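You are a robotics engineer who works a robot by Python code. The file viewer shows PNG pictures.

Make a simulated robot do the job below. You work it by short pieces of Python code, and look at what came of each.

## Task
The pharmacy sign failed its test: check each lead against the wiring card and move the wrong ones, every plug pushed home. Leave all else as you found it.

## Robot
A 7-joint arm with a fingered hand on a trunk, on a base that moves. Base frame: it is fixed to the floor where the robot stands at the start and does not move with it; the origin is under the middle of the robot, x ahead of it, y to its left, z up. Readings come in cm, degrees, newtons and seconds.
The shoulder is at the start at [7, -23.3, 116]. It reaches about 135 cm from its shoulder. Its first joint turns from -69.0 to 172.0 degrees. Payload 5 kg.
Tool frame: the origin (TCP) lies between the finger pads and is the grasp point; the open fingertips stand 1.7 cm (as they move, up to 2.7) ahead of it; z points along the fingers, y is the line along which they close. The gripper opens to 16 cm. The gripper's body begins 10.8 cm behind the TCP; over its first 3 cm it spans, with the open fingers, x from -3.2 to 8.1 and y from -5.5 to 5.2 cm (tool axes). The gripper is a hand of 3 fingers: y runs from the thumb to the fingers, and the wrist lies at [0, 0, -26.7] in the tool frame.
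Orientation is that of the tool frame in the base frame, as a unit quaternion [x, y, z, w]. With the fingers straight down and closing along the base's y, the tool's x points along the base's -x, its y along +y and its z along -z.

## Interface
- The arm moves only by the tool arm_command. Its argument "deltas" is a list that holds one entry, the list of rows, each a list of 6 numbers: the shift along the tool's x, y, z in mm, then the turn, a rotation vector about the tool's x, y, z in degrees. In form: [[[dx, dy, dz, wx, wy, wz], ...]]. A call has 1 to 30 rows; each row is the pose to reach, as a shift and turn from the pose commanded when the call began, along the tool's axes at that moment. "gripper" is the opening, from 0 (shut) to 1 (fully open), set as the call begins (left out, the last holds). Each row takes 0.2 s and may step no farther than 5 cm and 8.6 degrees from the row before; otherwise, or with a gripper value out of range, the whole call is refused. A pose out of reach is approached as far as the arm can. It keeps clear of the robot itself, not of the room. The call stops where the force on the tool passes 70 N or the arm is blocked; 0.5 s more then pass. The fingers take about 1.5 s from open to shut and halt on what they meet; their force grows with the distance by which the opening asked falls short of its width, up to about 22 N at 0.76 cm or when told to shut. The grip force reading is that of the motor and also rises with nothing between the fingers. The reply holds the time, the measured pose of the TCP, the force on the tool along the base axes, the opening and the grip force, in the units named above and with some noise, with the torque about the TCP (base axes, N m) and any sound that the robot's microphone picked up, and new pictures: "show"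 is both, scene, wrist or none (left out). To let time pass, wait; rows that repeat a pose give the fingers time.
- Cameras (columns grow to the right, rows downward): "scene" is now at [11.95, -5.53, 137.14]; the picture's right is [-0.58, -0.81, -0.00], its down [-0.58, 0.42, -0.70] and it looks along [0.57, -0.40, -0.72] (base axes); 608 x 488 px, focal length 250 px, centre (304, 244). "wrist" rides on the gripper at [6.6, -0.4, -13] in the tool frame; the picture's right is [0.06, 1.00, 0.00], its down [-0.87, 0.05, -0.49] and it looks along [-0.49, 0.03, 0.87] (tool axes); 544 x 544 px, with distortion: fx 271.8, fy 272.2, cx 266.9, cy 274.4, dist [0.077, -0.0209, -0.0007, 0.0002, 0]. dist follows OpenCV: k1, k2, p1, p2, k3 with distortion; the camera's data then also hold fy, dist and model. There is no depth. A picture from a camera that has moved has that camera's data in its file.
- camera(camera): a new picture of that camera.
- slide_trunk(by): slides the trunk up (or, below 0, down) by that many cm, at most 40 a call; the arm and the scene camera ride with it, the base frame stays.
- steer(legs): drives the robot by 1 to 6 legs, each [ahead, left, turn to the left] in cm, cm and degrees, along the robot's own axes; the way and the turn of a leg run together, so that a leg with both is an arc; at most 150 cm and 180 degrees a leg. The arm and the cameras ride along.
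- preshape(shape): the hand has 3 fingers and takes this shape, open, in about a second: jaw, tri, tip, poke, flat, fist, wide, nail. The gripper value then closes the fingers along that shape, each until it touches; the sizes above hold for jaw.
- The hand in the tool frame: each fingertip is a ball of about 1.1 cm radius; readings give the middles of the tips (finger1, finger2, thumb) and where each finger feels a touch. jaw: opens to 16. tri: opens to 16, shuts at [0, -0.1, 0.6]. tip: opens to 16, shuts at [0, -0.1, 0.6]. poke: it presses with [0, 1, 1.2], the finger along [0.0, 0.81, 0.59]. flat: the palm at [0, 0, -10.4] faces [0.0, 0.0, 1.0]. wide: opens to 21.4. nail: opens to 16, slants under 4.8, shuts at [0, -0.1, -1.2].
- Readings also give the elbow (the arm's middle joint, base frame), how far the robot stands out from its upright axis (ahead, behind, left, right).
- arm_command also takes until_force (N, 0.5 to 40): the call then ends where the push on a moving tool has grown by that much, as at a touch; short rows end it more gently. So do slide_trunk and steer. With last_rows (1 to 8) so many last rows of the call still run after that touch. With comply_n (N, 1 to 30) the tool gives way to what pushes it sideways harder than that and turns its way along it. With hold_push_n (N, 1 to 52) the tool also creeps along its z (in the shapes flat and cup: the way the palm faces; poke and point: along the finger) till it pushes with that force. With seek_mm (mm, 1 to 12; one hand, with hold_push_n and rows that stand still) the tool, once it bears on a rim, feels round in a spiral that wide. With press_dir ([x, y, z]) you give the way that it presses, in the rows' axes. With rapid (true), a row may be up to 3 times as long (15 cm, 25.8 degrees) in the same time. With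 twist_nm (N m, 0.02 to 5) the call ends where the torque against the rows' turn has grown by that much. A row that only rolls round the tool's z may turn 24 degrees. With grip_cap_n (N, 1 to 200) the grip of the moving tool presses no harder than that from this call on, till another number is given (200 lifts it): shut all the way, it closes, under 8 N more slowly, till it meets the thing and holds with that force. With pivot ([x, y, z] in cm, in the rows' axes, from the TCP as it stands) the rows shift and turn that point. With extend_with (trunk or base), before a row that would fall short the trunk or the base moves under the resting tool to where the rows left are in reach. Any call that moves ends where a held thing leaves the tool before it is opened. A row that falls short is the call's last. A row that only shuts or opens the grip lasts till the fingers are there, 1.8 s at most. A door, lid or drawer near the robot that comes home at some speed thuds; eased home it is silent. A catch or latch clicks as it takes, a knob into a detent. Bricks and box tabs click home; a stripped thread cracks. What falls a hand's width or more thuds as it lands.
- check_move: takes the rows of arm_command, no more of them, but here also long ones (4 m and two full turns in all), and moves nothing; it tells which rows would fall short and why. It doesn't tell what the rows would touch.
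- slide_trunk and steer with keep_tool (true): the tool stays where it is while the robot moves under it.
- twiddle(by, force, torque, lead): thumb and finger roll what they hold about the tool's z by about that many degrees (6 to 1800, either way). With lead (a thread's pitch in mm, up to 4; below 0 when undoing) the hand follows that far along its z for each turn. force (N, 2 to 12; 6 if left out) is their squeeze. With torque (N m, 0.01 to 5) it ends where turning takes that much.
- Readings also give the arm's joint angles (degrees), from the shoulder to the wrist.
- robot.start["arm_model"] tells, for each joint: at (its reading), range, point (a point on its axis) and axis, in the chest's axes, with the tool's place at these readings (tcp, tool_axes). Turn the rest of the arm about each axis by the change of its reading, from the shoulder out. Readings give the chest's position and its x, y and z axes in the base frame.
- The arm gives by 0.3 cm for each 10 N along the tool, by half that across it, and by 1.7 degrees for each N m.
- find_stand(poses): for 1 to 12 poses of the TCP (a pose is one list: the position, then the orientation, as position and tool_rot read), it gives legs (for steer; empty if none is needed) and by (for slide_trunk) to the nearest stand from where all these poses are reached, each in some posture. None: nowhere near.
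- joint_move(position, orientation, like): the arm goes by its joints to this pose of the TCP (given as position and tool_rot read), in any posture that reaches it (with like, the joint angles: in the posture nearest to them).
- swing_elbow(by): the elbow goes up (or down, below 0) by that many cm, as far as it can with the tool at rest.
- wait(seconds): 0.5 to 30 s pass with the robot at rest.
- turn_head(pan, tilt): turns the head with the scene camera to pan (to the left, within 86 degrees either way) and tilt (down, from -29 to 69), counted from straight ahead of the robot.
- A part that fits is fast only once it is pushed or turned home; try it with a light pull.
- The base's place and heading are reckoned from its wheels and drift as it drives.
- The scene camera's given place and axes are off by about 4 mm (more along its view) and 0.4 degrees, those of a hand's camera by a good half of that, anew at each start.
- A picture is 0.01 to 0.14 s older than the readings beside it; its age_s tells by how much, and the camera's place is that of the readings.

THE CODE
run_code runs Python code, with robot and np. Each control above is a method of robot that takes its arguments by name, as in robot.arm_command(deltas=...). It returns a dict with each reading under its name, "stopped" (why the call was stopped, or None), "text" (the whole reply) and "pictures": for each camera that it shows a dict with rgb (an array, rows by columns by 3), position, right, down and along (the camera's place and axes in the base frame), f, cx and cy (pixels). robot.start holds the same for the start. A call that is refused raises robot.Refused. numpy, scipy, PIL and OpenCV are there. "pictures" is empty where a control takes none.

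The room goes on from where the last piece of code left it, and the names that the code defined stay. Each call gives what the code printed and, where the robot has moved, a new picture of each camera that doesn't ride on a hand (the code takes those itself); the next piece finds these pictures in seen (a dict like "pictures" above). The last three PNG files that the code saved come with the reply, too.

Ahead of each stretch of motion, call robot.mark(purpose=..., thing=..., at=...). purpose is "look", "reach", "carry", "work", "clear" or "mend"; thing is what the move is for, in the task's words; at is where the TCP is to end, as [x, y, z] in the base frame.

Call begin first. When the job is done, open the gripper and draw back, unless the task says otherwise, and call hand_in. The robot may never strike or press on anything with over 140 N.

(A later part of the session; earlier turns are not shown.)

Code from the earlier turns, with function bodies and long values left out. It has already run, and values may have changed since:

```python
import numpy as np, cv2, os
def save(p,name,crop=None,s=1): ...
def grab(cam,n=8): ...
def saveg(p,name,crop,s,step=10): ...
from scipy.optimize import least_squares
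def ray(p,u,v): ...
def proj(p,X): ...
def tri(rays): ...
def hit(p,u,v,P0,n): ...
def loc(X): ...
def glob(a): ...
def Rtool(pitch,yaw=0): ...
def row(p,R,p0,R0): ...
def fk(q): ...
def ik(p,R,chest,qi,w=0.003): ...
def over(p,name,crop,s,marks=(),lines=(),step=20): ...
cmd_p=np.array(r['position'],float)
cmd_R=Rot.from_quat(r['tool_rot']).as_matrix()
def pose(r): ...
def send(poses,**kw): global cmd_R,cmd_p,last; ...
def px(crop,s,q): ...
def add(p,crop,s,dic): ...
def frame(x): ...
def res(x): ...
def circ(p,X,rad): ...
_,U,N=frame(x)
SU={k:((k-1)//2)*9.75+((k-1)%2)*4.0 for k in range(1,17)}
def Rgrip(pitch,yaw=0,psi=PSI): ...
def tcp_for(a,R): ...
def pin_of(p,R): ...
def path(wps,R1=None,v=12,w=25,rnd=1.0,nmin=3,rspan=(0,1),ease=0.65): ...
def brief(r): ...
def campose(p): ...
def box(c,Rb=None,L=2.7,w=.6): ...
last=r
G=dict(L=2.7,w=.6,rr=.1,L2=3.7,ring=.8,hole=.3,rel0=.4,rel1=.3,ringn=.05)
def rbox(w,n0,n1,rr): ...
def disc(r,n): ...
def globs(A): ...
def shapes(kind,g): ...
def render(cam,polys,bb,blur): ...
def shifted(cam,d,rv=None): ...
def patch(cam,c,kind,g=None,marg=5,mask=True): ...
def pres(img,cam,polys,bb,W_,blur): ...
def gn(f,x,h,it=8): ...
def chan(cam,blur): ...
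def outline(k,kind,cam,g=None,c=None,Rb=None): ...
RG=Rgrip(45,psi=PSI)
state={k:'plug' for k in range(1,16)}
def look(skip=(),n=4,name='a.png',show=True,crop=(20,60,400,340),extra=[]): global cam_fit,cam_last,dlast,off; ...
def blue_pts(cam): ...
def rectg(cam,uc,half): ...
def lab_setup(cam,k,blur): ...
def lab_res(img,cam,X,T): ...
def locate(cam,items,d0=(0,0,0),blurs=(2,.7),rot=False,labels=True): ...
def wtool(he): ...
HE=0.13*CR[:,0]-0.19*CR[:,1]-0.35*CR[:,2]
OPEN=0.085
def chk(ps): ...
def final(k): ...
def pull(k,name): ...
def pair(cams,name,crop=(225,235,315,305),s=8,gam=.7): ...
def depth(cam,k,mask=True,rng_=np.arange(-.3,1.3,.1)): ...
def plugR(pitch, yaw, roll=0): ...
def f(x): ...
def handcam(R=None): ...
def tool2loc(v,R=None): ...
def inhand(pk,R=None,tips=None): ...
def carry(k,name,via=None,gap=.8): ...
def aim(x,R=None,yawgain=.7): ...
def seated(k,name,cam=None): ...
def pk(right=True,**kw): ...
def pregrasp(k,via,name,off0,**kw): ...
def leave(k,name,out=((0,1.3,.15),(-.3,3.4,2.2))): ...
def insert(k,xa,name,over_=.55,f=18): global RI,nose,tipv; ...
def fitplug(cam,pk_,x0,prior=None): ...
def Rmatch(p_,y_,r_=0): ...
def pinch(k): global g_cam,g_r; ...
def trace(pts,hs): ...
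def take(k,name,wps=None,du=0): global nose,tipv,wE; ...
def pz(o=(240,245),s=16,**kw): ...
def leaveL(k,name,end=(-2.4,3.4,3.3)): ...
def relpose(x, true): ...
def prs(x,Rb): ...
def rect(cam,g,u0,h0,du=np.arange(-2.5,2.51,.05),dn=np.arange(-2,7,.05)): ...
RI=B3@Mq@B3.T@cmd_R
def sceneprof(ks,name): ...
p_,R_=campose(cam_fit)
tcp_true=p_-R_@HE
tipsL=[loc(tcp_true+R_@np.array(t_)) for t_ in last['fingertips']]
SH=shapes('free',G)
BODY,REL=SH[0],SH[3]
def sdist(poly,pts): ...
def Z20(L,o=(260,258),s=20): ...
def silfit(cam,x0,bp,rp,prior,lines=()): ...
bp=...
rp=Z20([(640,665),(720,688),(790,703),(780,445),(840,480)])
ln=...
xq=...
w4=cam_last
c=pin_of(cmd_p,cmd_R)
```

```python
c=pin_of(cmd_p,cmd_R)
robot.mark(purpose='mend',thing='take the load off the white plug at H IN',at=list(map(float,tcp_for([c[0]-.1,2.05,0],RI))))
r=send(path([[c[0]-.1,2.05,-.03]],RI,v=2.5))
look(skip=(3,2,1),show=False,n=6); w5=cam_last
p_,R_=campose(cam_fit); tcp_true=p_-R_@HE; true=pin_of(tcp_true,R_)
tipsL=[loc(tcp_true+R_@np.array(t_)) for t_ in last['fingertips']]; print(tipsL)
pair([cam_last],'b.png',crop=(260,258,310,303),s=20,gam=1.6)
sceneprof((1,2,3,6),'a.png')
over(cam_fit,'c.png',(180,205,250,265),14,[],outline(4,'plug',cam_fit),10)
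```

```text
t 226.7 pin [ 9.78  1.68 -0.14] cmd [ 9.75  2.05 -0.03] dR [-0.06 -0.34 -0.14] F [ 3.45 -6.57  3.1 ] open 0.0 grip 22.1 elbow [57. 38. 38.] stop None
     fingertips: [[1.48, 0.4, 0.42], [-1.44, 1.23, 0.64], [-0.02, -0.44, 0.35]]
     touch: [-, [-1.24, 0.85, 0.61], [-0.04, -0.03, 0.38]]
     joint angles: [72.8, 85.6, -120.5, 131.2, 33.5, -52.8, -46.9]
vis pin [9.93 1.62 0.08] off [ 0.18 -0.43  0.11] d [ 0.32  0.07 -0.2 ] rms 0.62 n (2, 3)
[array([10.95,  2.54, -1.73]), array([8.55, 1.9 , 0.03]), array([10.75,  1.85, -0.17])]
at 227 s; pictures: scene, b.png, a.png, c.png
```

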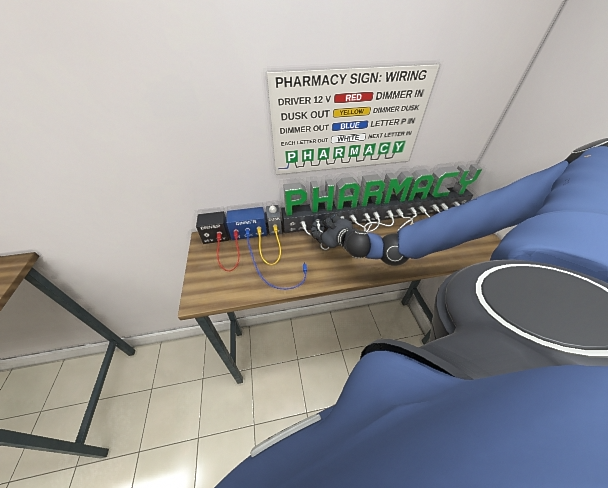

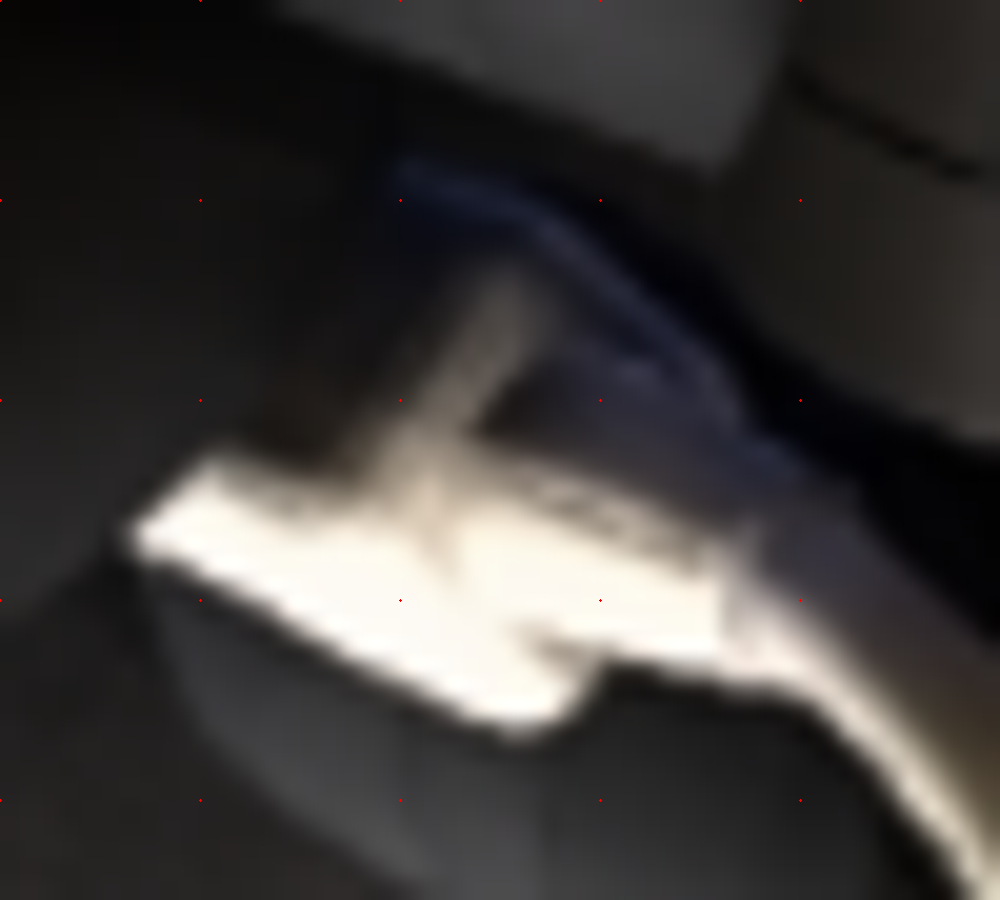

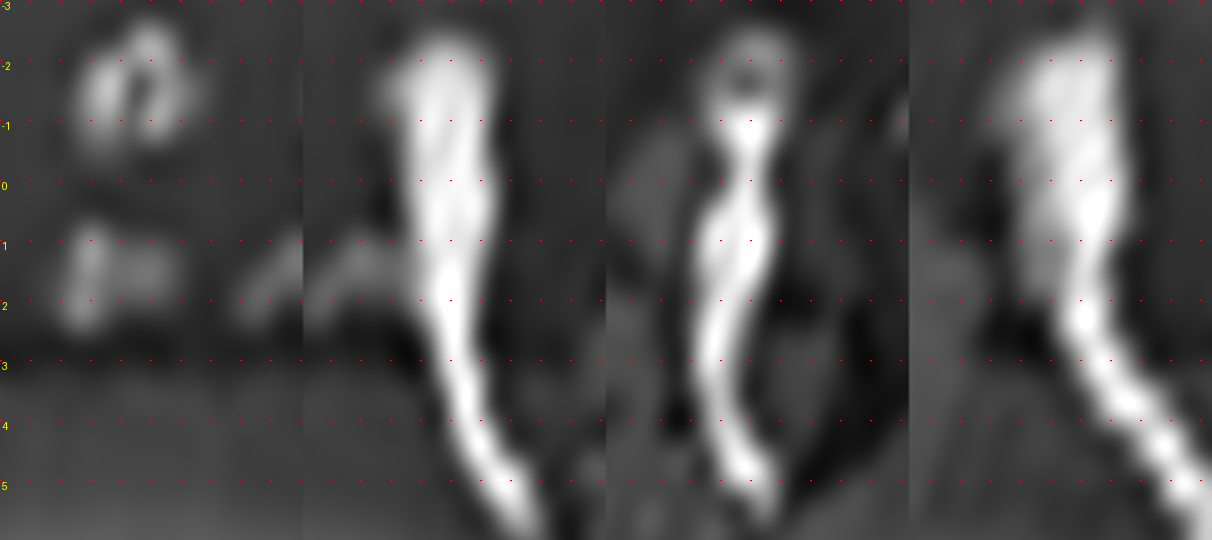

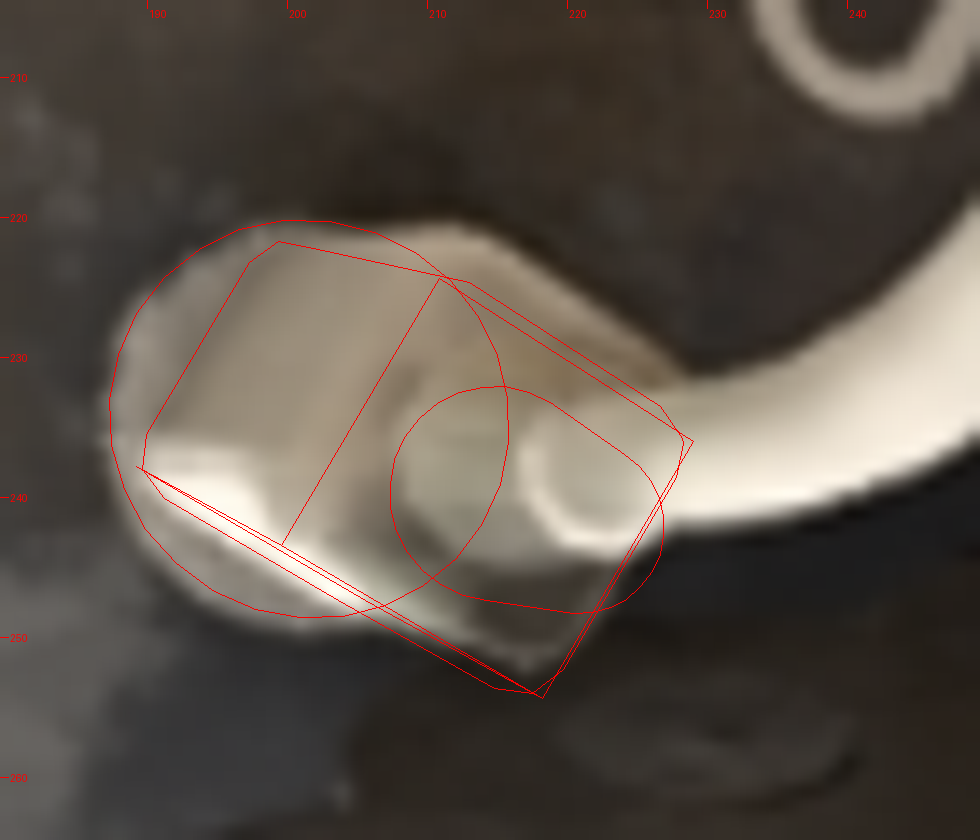

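```python
robot.mark(purpose='mend',thing='square the wedged white plug in H IN',at=list(map(float,tcp_for([10.15,1.6,.1],RI))))
r=send(path([[10.13,1.62,.1]],RI,v=1.0,nmin=3)+[(tcp_for([10.13,1.62,.1],RI),RI)]*2)
look(skip=(3,2,1),show=False,n=3)
pair([w5,cam_last],'b.png',crop=(245,250,325,325),s=9,gam=.9)
sceneprof((1,2,3,6),'a.png')
print(last['mean_force'] if 'mean_force' in last else last.keys())
```

```text
t 228.2 pin [9.96 1.69 0.05] cmd [10.13  1.62  0.1 ] dR [-0.25 -0.18  0.12] F [-2.14  2.98  1.4 ] open 0.0 grip 22.2 elbow [57. 39. 38.] stop None
     mean force: [-0.48, 1.92, 1.6]
     fingertips: [[1.48, 0.4, 0.42], [-1.47, 1.3, 0.68], [0.03, -0.37, 0.22]]
     touch: [-, [-1.18, 0.94, 0.67], [0.14, 0.04, 0.42]]
     joint angles: [73.0, 86.0, -120.2, 131.1, 32.2, -52.2, -46.1]
vis pin [10.09  1.56  0.16] off [-0.04 -0.06  0.06] d [ 0.31  0.1  -0.21] rms 0.62 n (2, 3)
dict_keys(['stopped', 'text', 'time', 'position', 'tool_rot', 'contact_force', 'mean force', 'moment', 'opening', 'grip_force', 'shape', 'fingertips', 'touch', 'joint angles', 'elbow', "joints allow a turn about the tool's z of", 'trunk travel left (down, up)', 'robot x, y, heading', 'stands out', 'chest position', 'chest axes', 'head pan, tilt', 'stops so far', 'pictures'])
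at 228 s; pictures: scene, b.png, a.png
```

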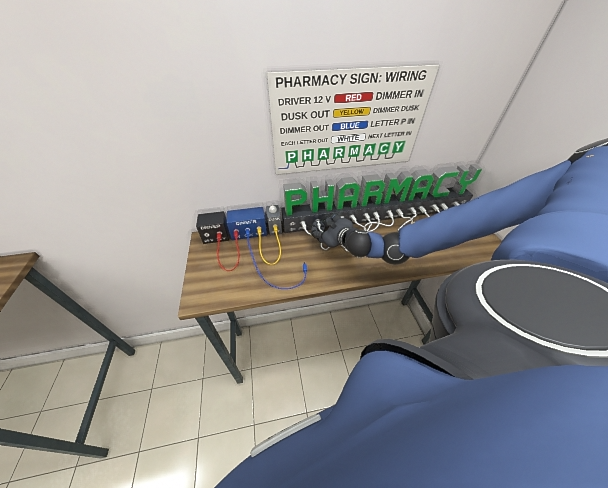

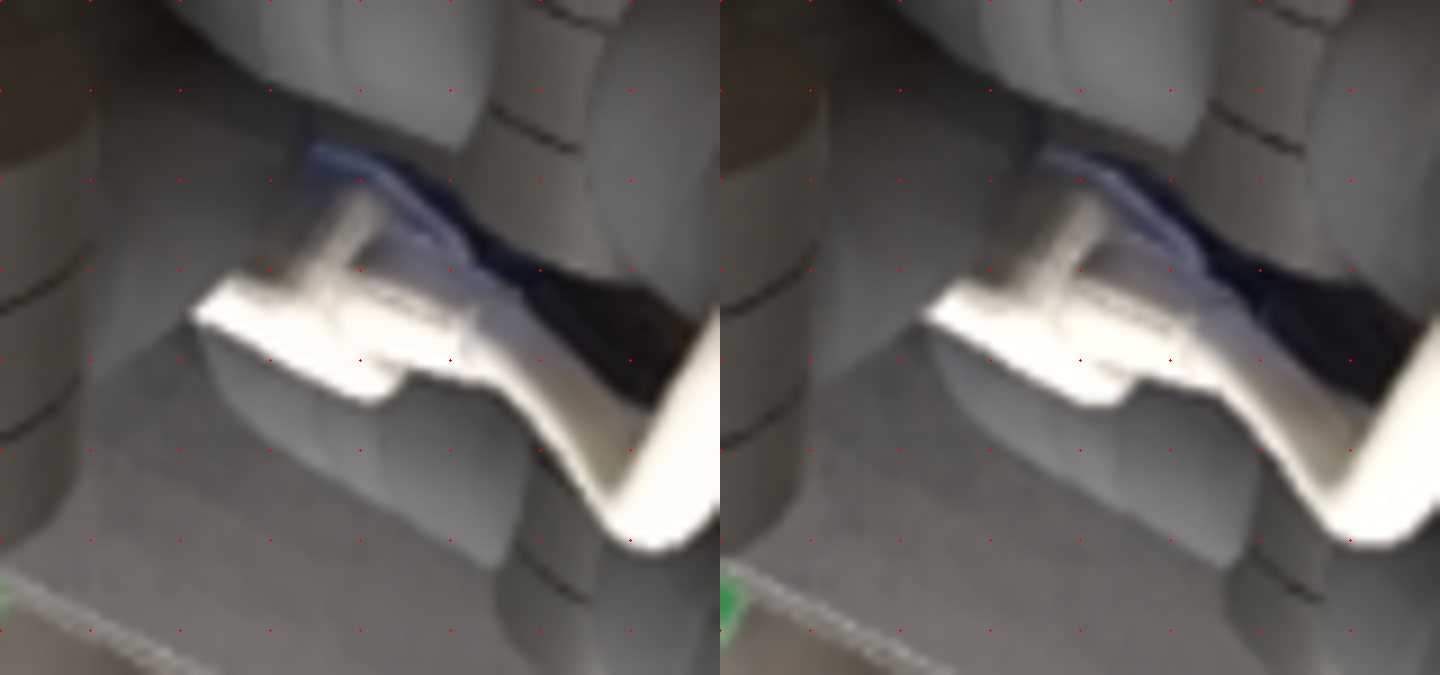

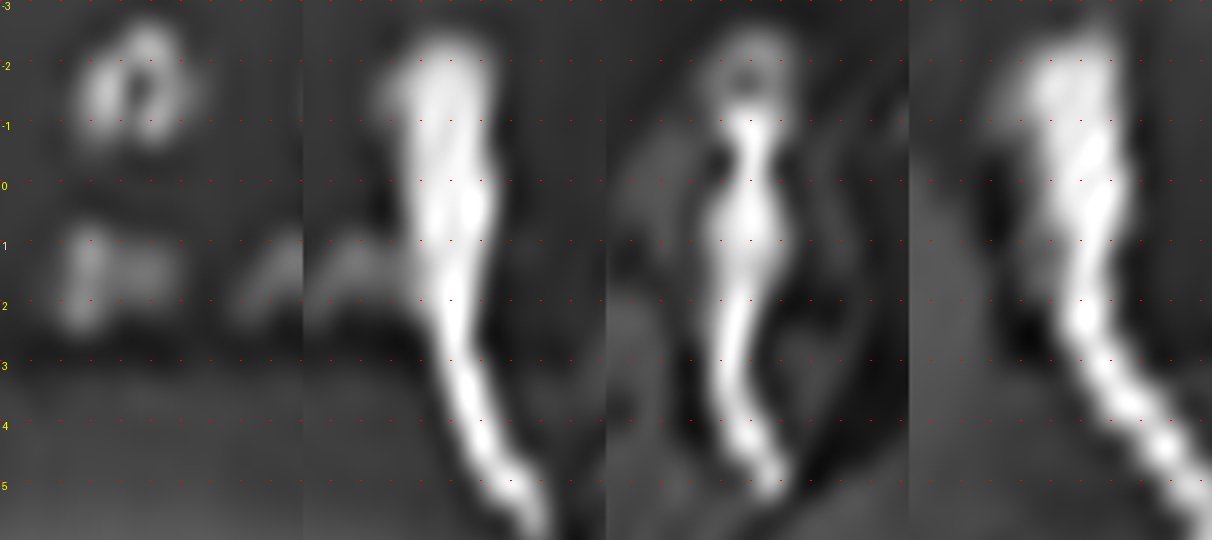

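```python
w6=cam_last
robot.mark(purpose='work',thing='push the white plug home in H IN',at=list(map(float,tcp_for([10.25,.8,.2],RI))))
r=send(path([[10.32,.6,.21]],RI,v=1.2,rnd=0,ease=0),until_force=16)
look(skip=(3,2,1),show=False,n=3)
pair([w6,cam_last],'b.png',crop=(245,250,325,325),s=9,gam=.9)
sceneprof((1,2,3,6),'a.png')
```

```text
t 229.5 pin [10.18  1.24  0.39] cmd [10.32  0.6   0.21] dR [-0.12 -0.06  0.58] F [-3.27 13.33 -0.7 ] open 0.0 grip 22.2 elbow [58. 39. 38.] stop None
     fingertips: [[1.46, 0.52, 0.54], [-1.54, 1.38, 0.7], [0.03, -0.14, 0.31]]
     touch: [-, [-1.44, 1.08, 0.88], [0.06, 0.18, 0.5]]
     joint angles: [73.4, 86.5, -119.6, 130.5, 29.6, -51.3, -44.4]
vis pin [10.29  1.11  0.31] off [-0.03  0.51  0.1 ] d [ 0.29  0.08 -0.21] rms 0.67 n (2, 3)
at 229 s; pictures: scene, b.png, a.png
```

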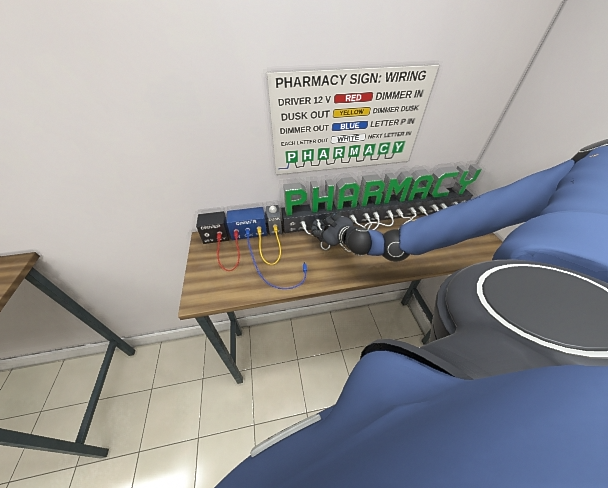

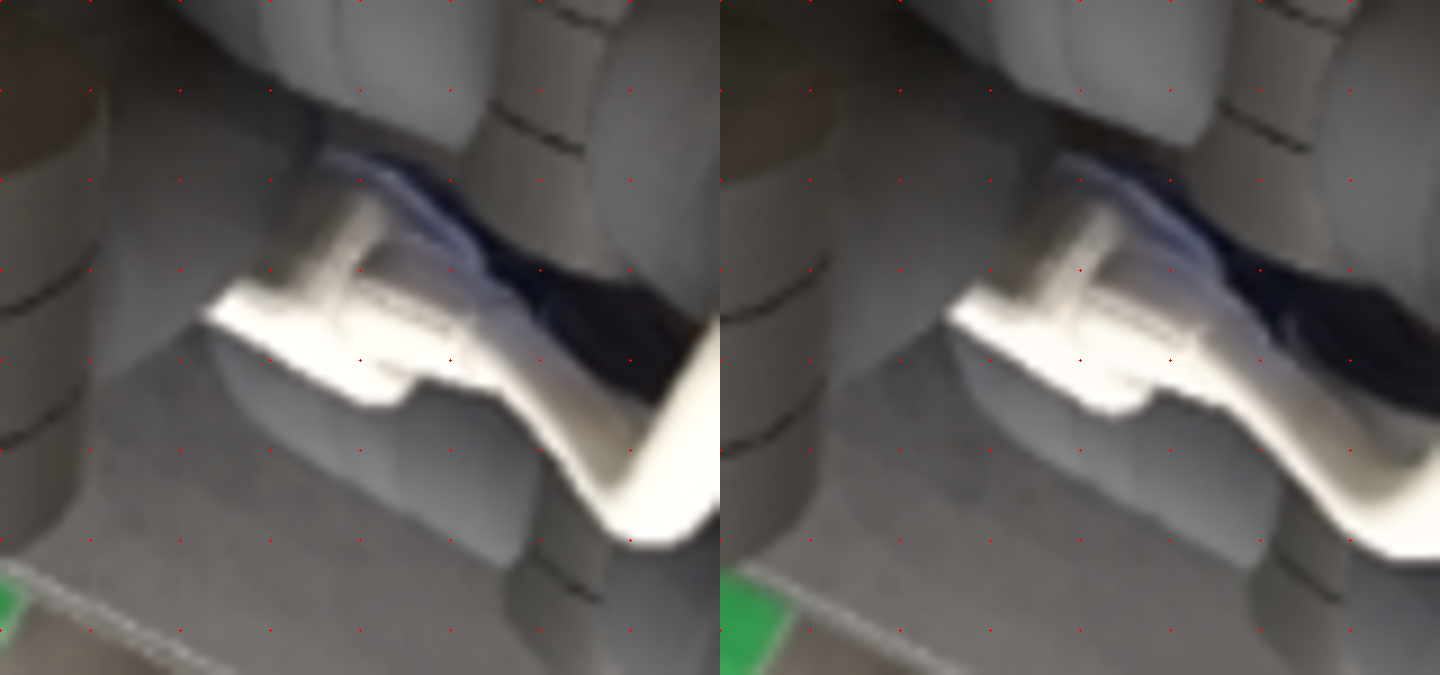

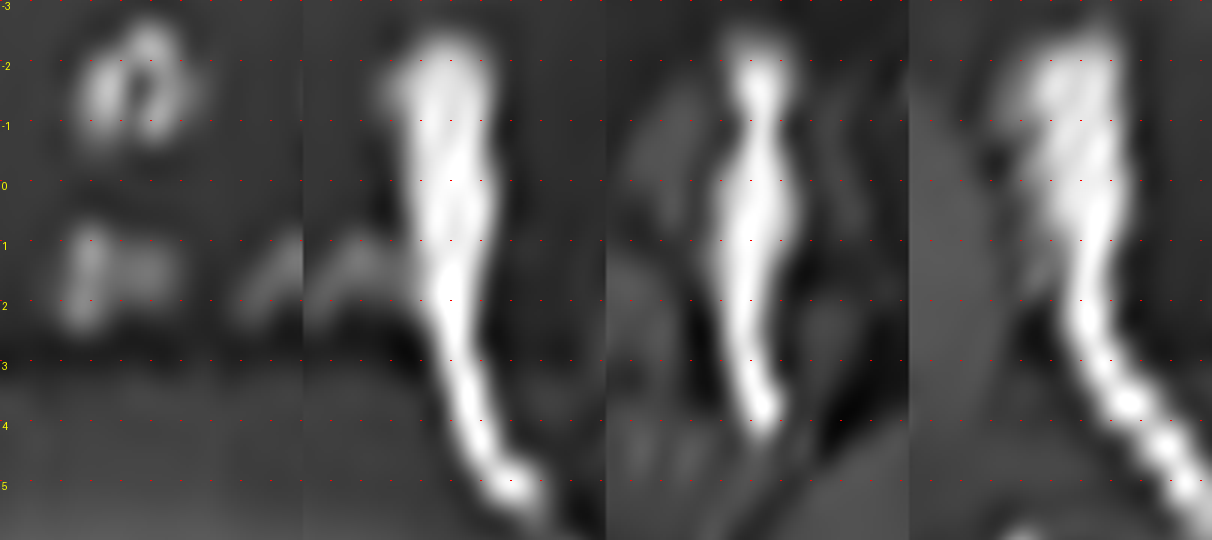

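```python
w7=cam_last
ps=path([[10.25,.12,.18]],RI,v=1.0,rnd=0,ease=0); ps.append((ps[-1][0]+.65*N-.1*U,RI))
r=send(ps,until_force=8,last_rows=1)
look(skip=(3,2,1),show=False,n=3)
seated(3,'b.png')
sceneprof((1,2,3,6),'a.png')
```

```text
t 230.7 pin [10.13  1.26  0.33] cmd [10.13  1.26  0.33] dR [0. 0. 0.] F [-0.62  4.81 -0.2 ] open 0.0 grip 21.7 elbow [57. 39. 38.] stop stopped in row 4: the force on the tool changed by as much as was asked; the commanded pose now lies on the row's line, as far along as the tool got
     fingertips: [[1.46, 0.52, 0.54], [-1.54, 1.38, 0.7], [0.03, -0.14, 0.31]]
     touch: [-, [-1.23, 1.06, 0.63], [0.01, 0.09, 0.56]]
     joint angles: [73.1, 86.5, -119.3, 130.7, 29.5, -51.6, -44.4]
     stopped in row 4: the force on the tool changed by as much as was asked; the commanded pose now lies on the row's line, as far along as the tool got
vis pin [10.24  1.12  0.24] off [ 0.11 -0.14 -0.1 ] d [ 0.26  0.08 -0.11] rms 0.67 n (2, 3)
at 231 s; pictures: scene, b.png, a.png
```

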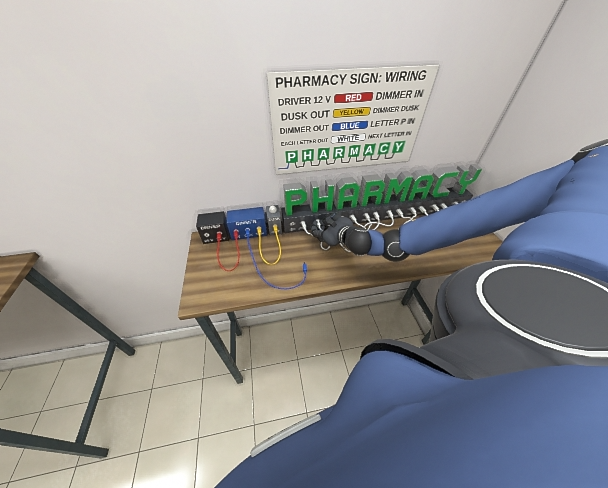

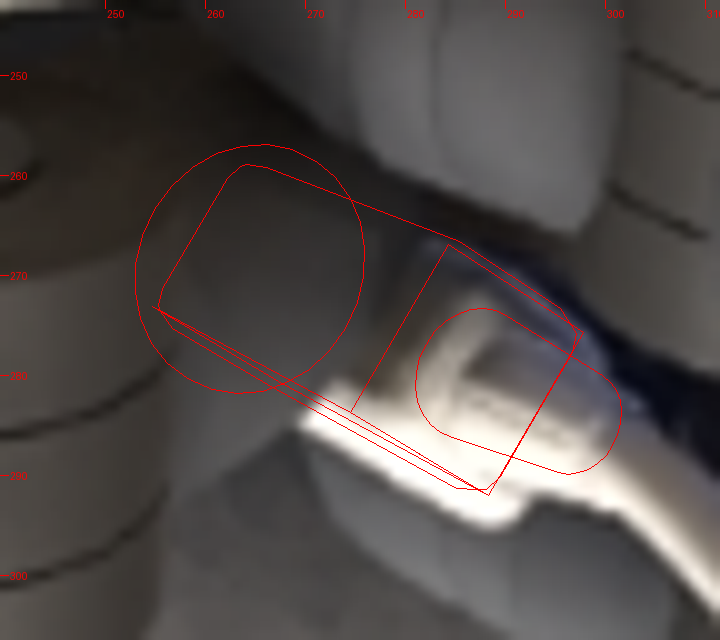

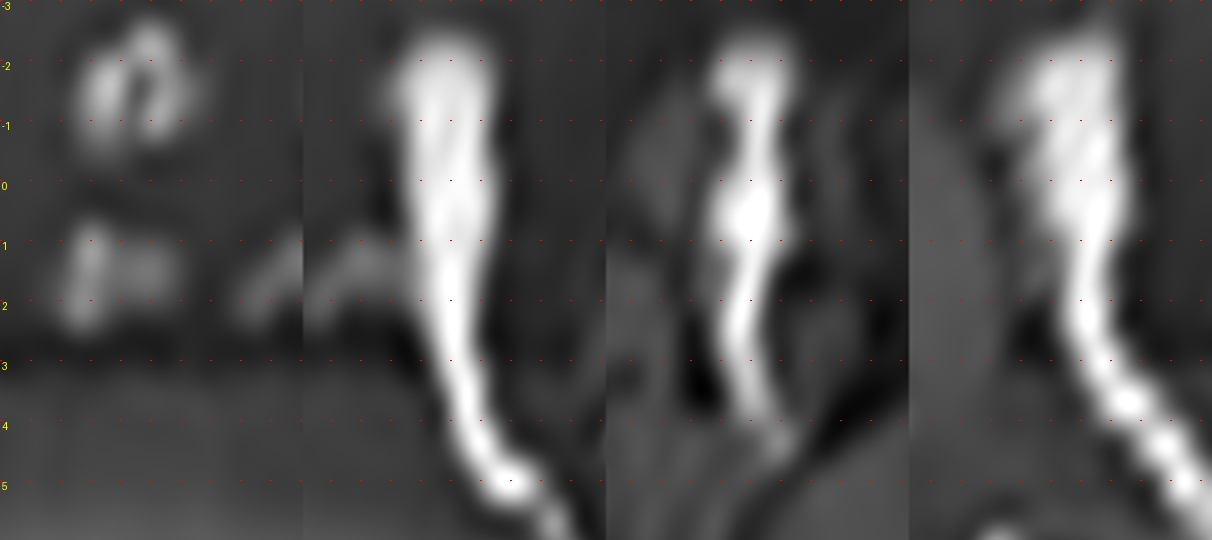

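```python
robot.mark(purpose='mend',thing='regrip the half-seated white plug in H IN farther back',at=list(map(float,tcp_for([9.7,2.2,0],RG))))
o_=np.array([.1,-.1,-.03])
r=send(path([np.array([9.8,1.55,.05])-o_],RI,nmin=2,v=5),gripper=.055)
look(skip=(3,2,1),show=False,n=1)
r=send(chk(path([np.array([9.72,2.0,0])-o_,np.array([9.68,2.25,-.02])-o_],RG,v=2,w=16,rnd=.1)),gripper=OPEN)
look(skip=(3,2,1),show=False,n=4)
seated(3,'b.png'); saveg(cam_last,'c.png',(140,140,420,400),4,20)
```

```text
t 231.5 pin [ 9.55  1.61 -0.18] cmd [9.7  1.65 0.08] dR [-0.28 -0.03 -0.34] F [-0.58  6.34 -1.6 ] open 0.83 grip 0.2 elbow [57. 38. 38.] stop None
     fingertips: [[1.49, 1.44, 0.6], [-1.54, 1.57, 0.56], [0.01, -1.12, 0.26]]
     touch: [-, -, [-0.67, -1.06, 1.44]]
     joint angles: [72.3, 85.2, -119.7, 130.9, 32.8, -53.4, -46.3]
vis pin [ 9.63  1.51 -0.11] off [-0.07 -0.14 -0.19] d [ 0.23  0.08 -0.15] rms 0.70 n (2, 4)
t 234.1 pin [ 9.56  2.08 -0.23] cmd [9.58 2.35 0.01] dR [-0.13 -0.19 -0.04] F [-0.68  0.43  0.4 ] open 1.4 grip 0.0 elbow [52. 32. 39.] stop None
     fingertips: [[1.53, 1.72, 0.52], [-1.49, 1.77, 0.58], [0.0, -2.35, 0.56]]
     touch: [-, -, [0.67, -3.71, 0.03]]
     joint angles: [85.7, 78.4, -107.0, 131.6, -55.8, -58.1, 36.2]
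vis pin [ 9.68  1.99 -0.08] off [ 0.1  -0.36 -0.09] d [ 0.14  0.13 -0.12] rms 0.64 n (2, 4)
at 234 s; pictures: scene, b.png, c.png
```

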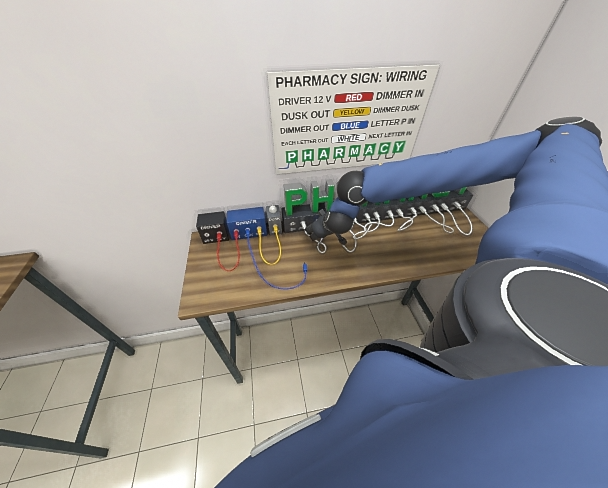

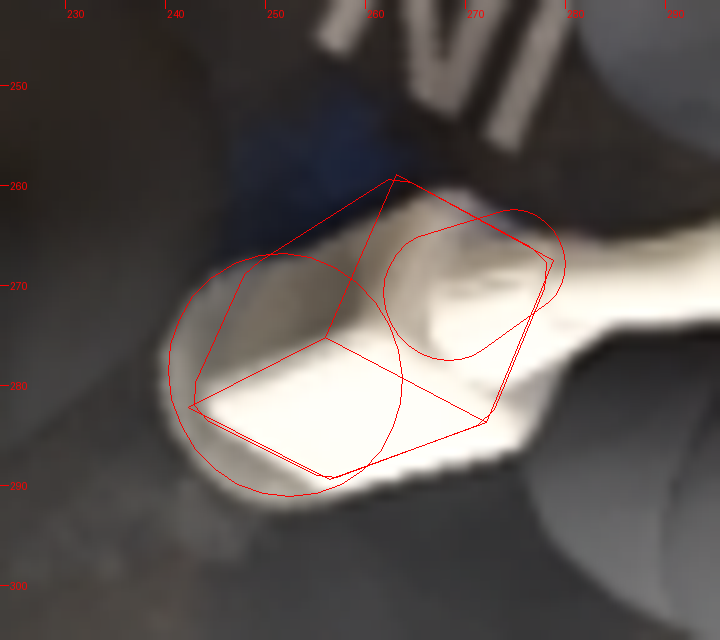

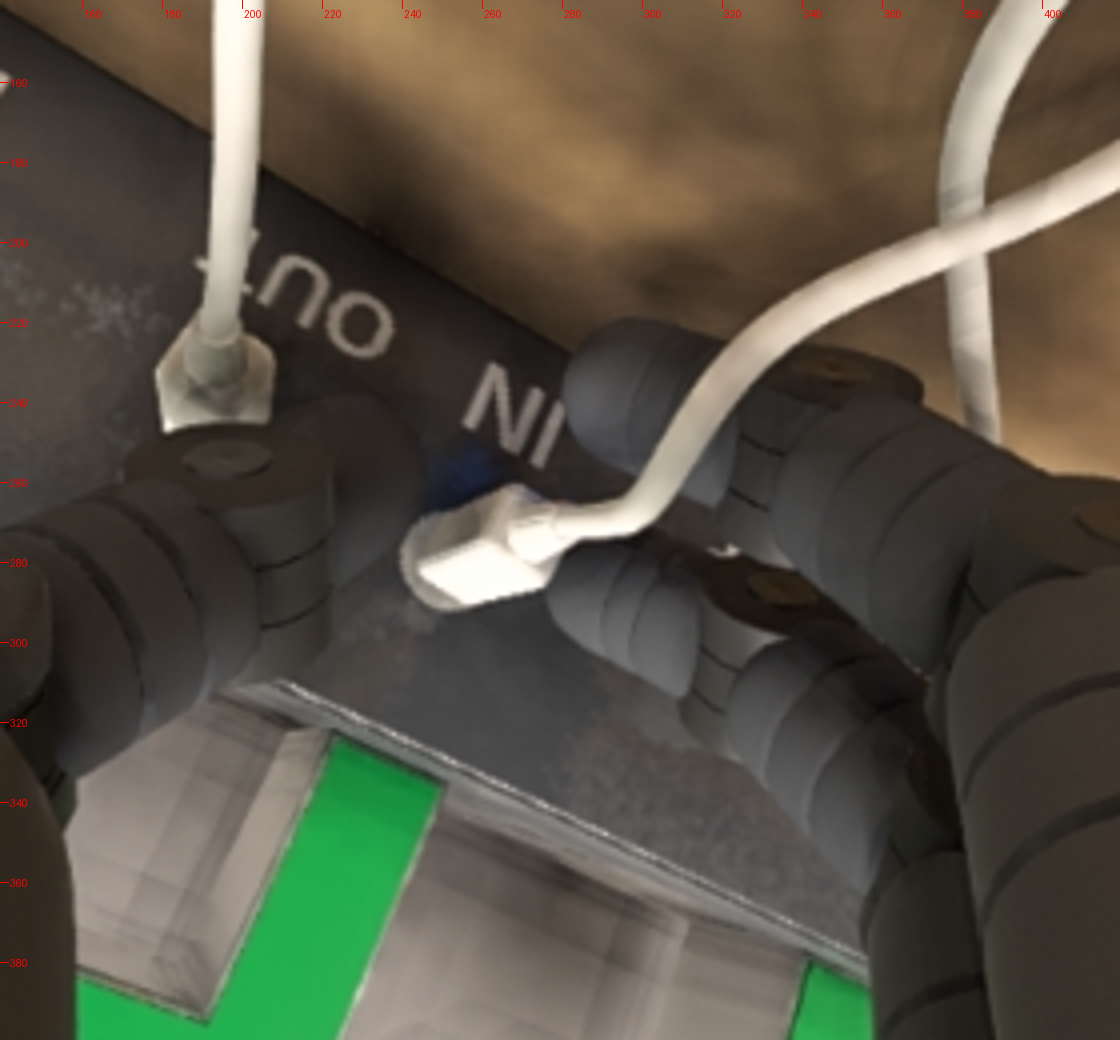

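```python
robot.mark(purpose='work',thing='push the white plug home in H IN',at=list(map(float,tcp_for([9.75,1.7,0],RG))))
c=pin_of(cmd_p,cmd_R)+[0,0,.1]
r=send([(tcp_for(c,RG),RG)]*4,gripper=0.0,grip_cap_n=200)
if r['grip_force']<17: r=send([(cmd_p,cmd_R)]*2)
look(skip=(3,2,1,4),show=False,n=2); w8=cam_last
if r['grip_force']>=17:
    ps=path([c+[.22,-.95,.06]],RG,v=1.6,rnd=0,ease=0); ps.append((ps[-1][0]+.55*N-.12*U,RG))
    r=send(ps,until_force=18,last_rows=1)
look(skip=(3,2,1,4),show=False,n=3)
seated(3,'b.png'); saveg(cam_last,'c.png',(140,140,420,400),4,20)
```

```text
t 235.8 pin [ 9.56  2.03 -0.26] cmd [9.58 2.35 0.11] dR [-0.09 -0.21 -0.15] F [ 1.59 -2.51  0.2 ] open 0.1 grip 21.9 elbow [52. 32. 40.] stop None
     mean force: [0.95, -1.31, 0.11]
     fingertips: [[1.52, -0.01, 0.28], [-1.46, 1.33, 0.58], [-0.04, -1.1, 0.36]]
     touch: [-, [-1.06, 0.69, 0.64], [-0.2, -0.4, 0.35]]
     joint angles: [85.7, 78.2, -107.0, 131.5, -56.2, -58.1, 36.7]
vis pin [ 9.7   1.95 -0.12] off [ 0.12 -0.4  -0.23] d [ 0.12  0.12 -0.04] rms 0.64 n (1, 4)
t 237.3 pin [9.66 1.93 0.05] cmd [9.68 1.95 0.17] dR [-0.13 -0.19 -0.04] F [ 1.21  4.95 -1.5 ] open 0.14 grip 22.2 elbow [53. 32. 39.] stop None
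     fingertips: [[1.52, -0.01, 0.28], [-1.48, 1.37, 0.74], [0.02, -0.98, 0.34]]
     touch: [-, [-1.1, 0.79, 0.67], [-0.13, -0.32, 0.3]]
     joint angles: [85.6, 78.5, -106.6, 131.3, -55.9, -57.5, 35.8]
vis pin [9.82 1.75 0.03] off [ 0.14 -0.2  -0.14] d [0.14 0.07 0.02] rms 0.61 n (1, 4)
at 237 s; pictures: scene, b.png, c.png
```

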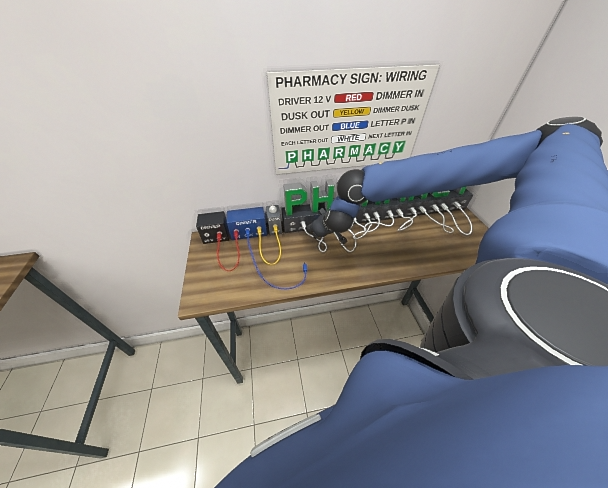

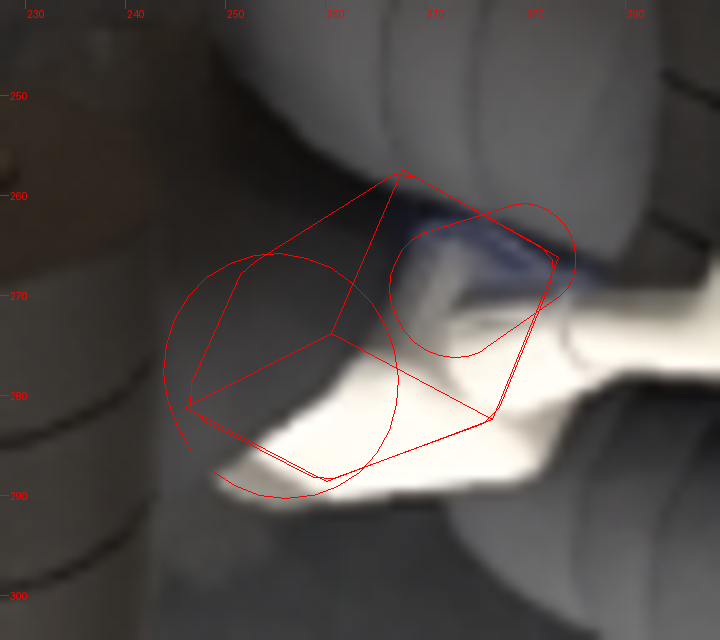

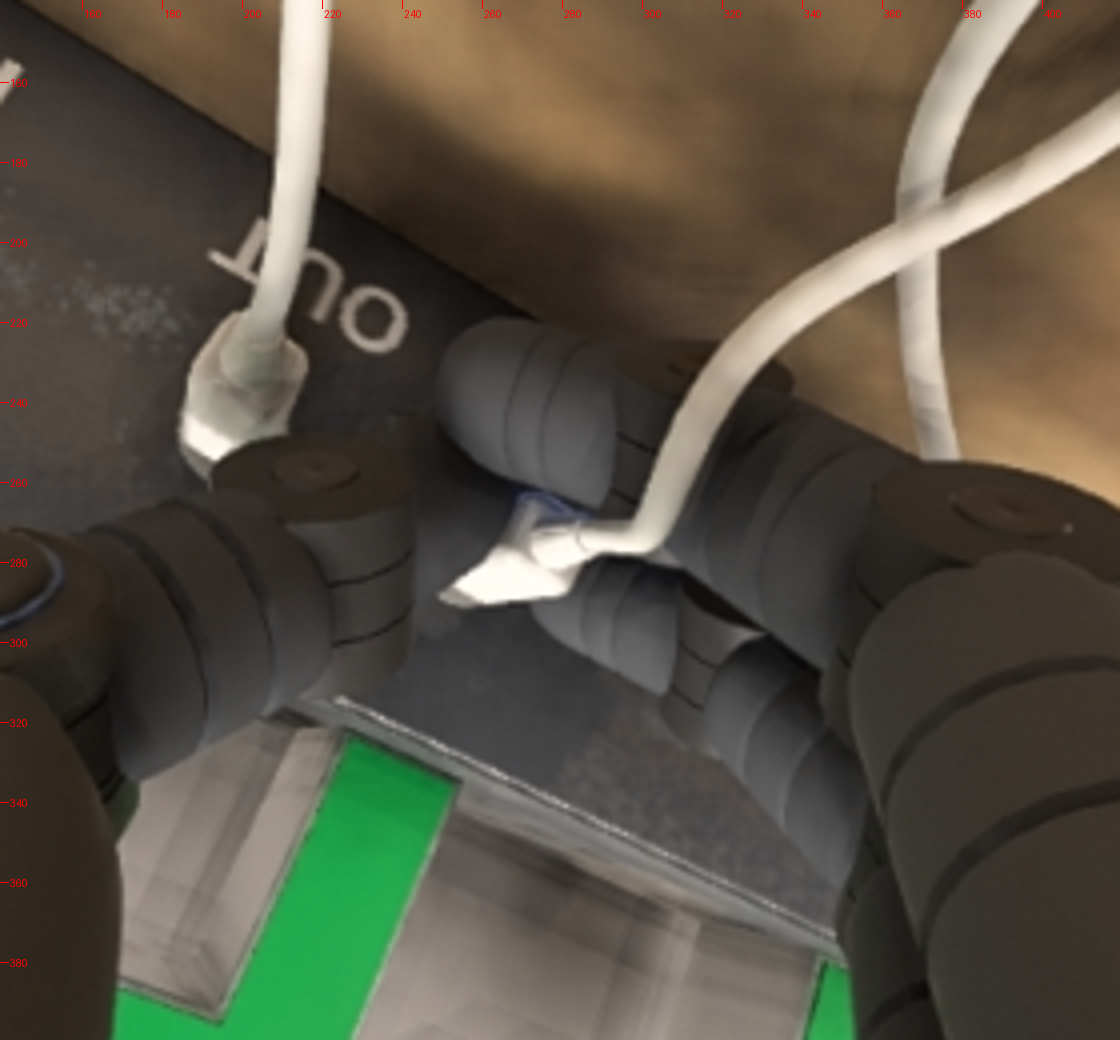

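```python
c=pin_of(cmd_p,cmd_R); print(c)
ps=path([c+[.3,.05,-.08],c+[.42,-.75,-.04]],RG,v=1.3,rnd=.1,ease=0); ps.append((ps[-1][0]+.7*N-.15*U,RG))
r=send(ps,until_force=17,last_rows=1)
look(skip=(3,2,1,4),show=False,n=3)
seated(3,'b.png'); saveg(cam_last,'c.png',(140,140,420,400),4,20)
```

```text
[9.68 1.95 0.17]
t 239.0 pin [ 9.9   1.68 -0.15] cmd [9.95 1.9  0.13] dR [ 0.01 -0.1  -0.13] F [-0.97  1.23 -0.1 ] open 0.12 grip 21.9 elbow [53. 32. 39.] stop None
     fingertips: [[1.52, -0.01, 0.28], [-1.48, 1.48, 0.73], [0.05, -0.96, 0.35]]
     touch: [-, [-1.04, 0.9, 0.71], [0.03, -0.23, 0.29]]
     joint angles: [85.4, 78.7, -106.3, 131.1, -55.7, -57.3, 35.6]
     heard: snap
vis pin [ 9.99  1.58 -0.02] off [ 0.04 -0.32 -0.15] d [0.18 0.11 0.  ] rms 0.64 n (1, 4)
at 239 s; pictures: scene, b.png, c.png
```

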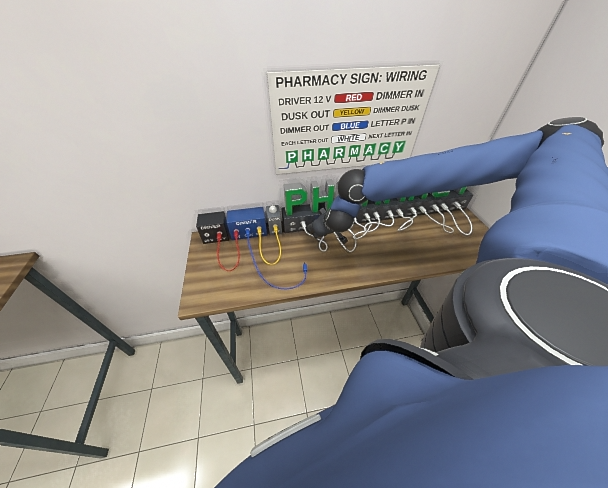

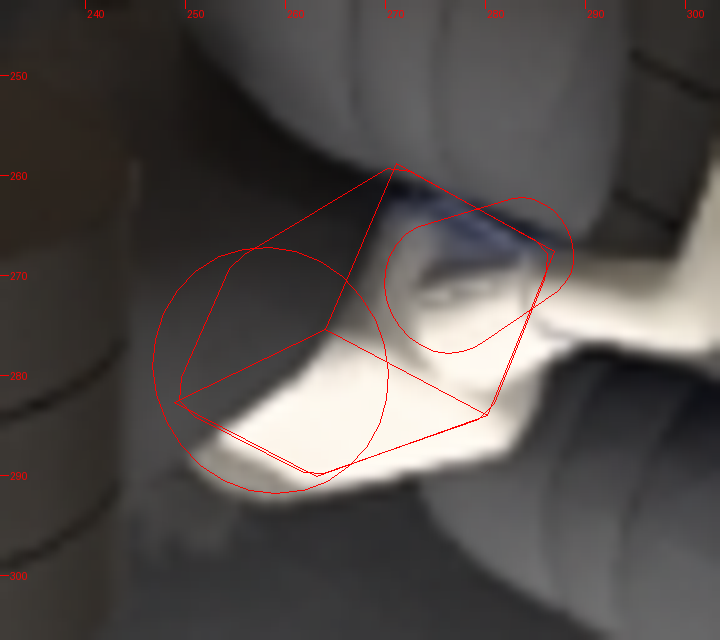

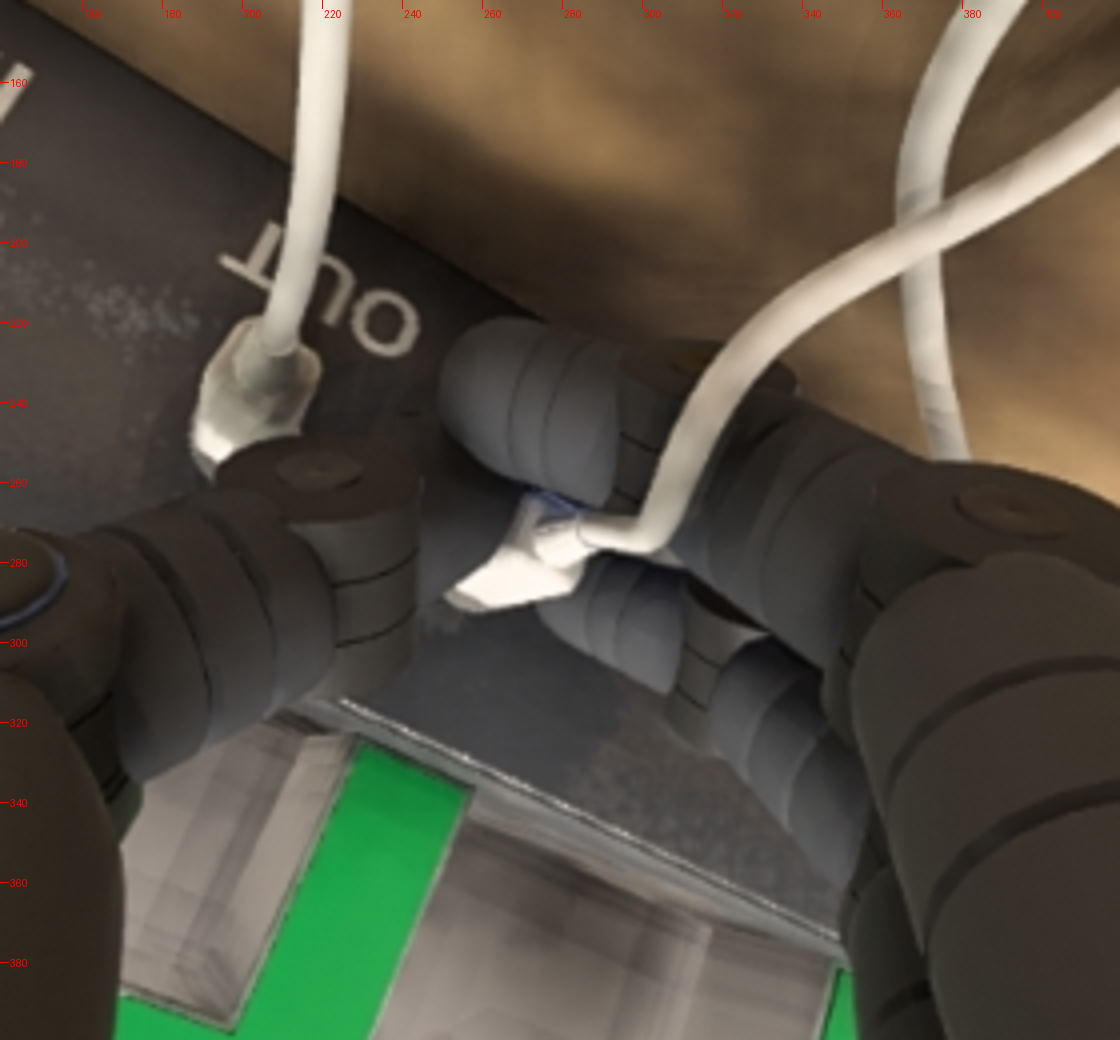

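```python
state[3]='plug'
robot.mark(purpose='clear',thing='white plug in H IN',at=list(map(float,tcp_for([6.2,5.2,4.2],RG))))
c=np.array([SU[3]-.12,1.9,.12])
send(path([c+[-.15,.55,0]],cmd_R,nmin=2,v=10),gripper=OPEN)
send(chk(path([c+[-.55,1.5,.35],c+[-1.4,2.4,2.1],c+[-3.6,3.3,4.0]],RG,v=5,rnd=.3)),gripper=.16)
look(skip=(1,2),show=False,n=4)
over(cam_fit,'a.png',(20,40,500,440),2.5 if 0 else 3,[],sum([outline(k_,v,cam_fit) for k_,v in state.items() if abs(SU[k_]-9)<12],[]),20)
sc=grab('scene',6); saveg(sc,'b.png',(240,195,390,295),8,10)
```

```text
t 239.9 pin [ 9.45  2.37 -0.1 ] cmd [9.48 2.45 0.12] dR [-0.04 -0.19 -0.63] F [0.08 0.4  0.  ] open 1.33 grip 0.1 elbow [52. 31. 39.] stop None
     fingertips: [[1.48, 1.62, 0.6], [-1.46, 1.68, 0.63], [-0.01, -2.05, 0.49]]
     joint angles: [85.3, 77.9, -106.2, 131.7, -57.8, -58.1, 38.3]
t 241.7 pin [6.   5.03 3.93] cmd [6.03 5.2  4.12] dR [-0.04 -0.19 -0.63] F [1.12 0.03 0.5 ] open 2.42 grip 0.0 elbow [48. 27. 41.] stop None
     fingertips: [[1.47, 2.41, 0.56], [-1.57, 2.31, 0.55], [-0.01, -2.45, 0.52]]
     joint angles: [90.0, 71.6, -105.9, 136.4, -77.6, -56.9, 60.0]
vis pin [6.19 4.79 3.91] off [ 0.16 -0.41 -0.21] d [ 0.19  0.19 -0.14] rms 0.62 n (3, 4)
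at 242 s; pictures: scene, a.png, b.png
```

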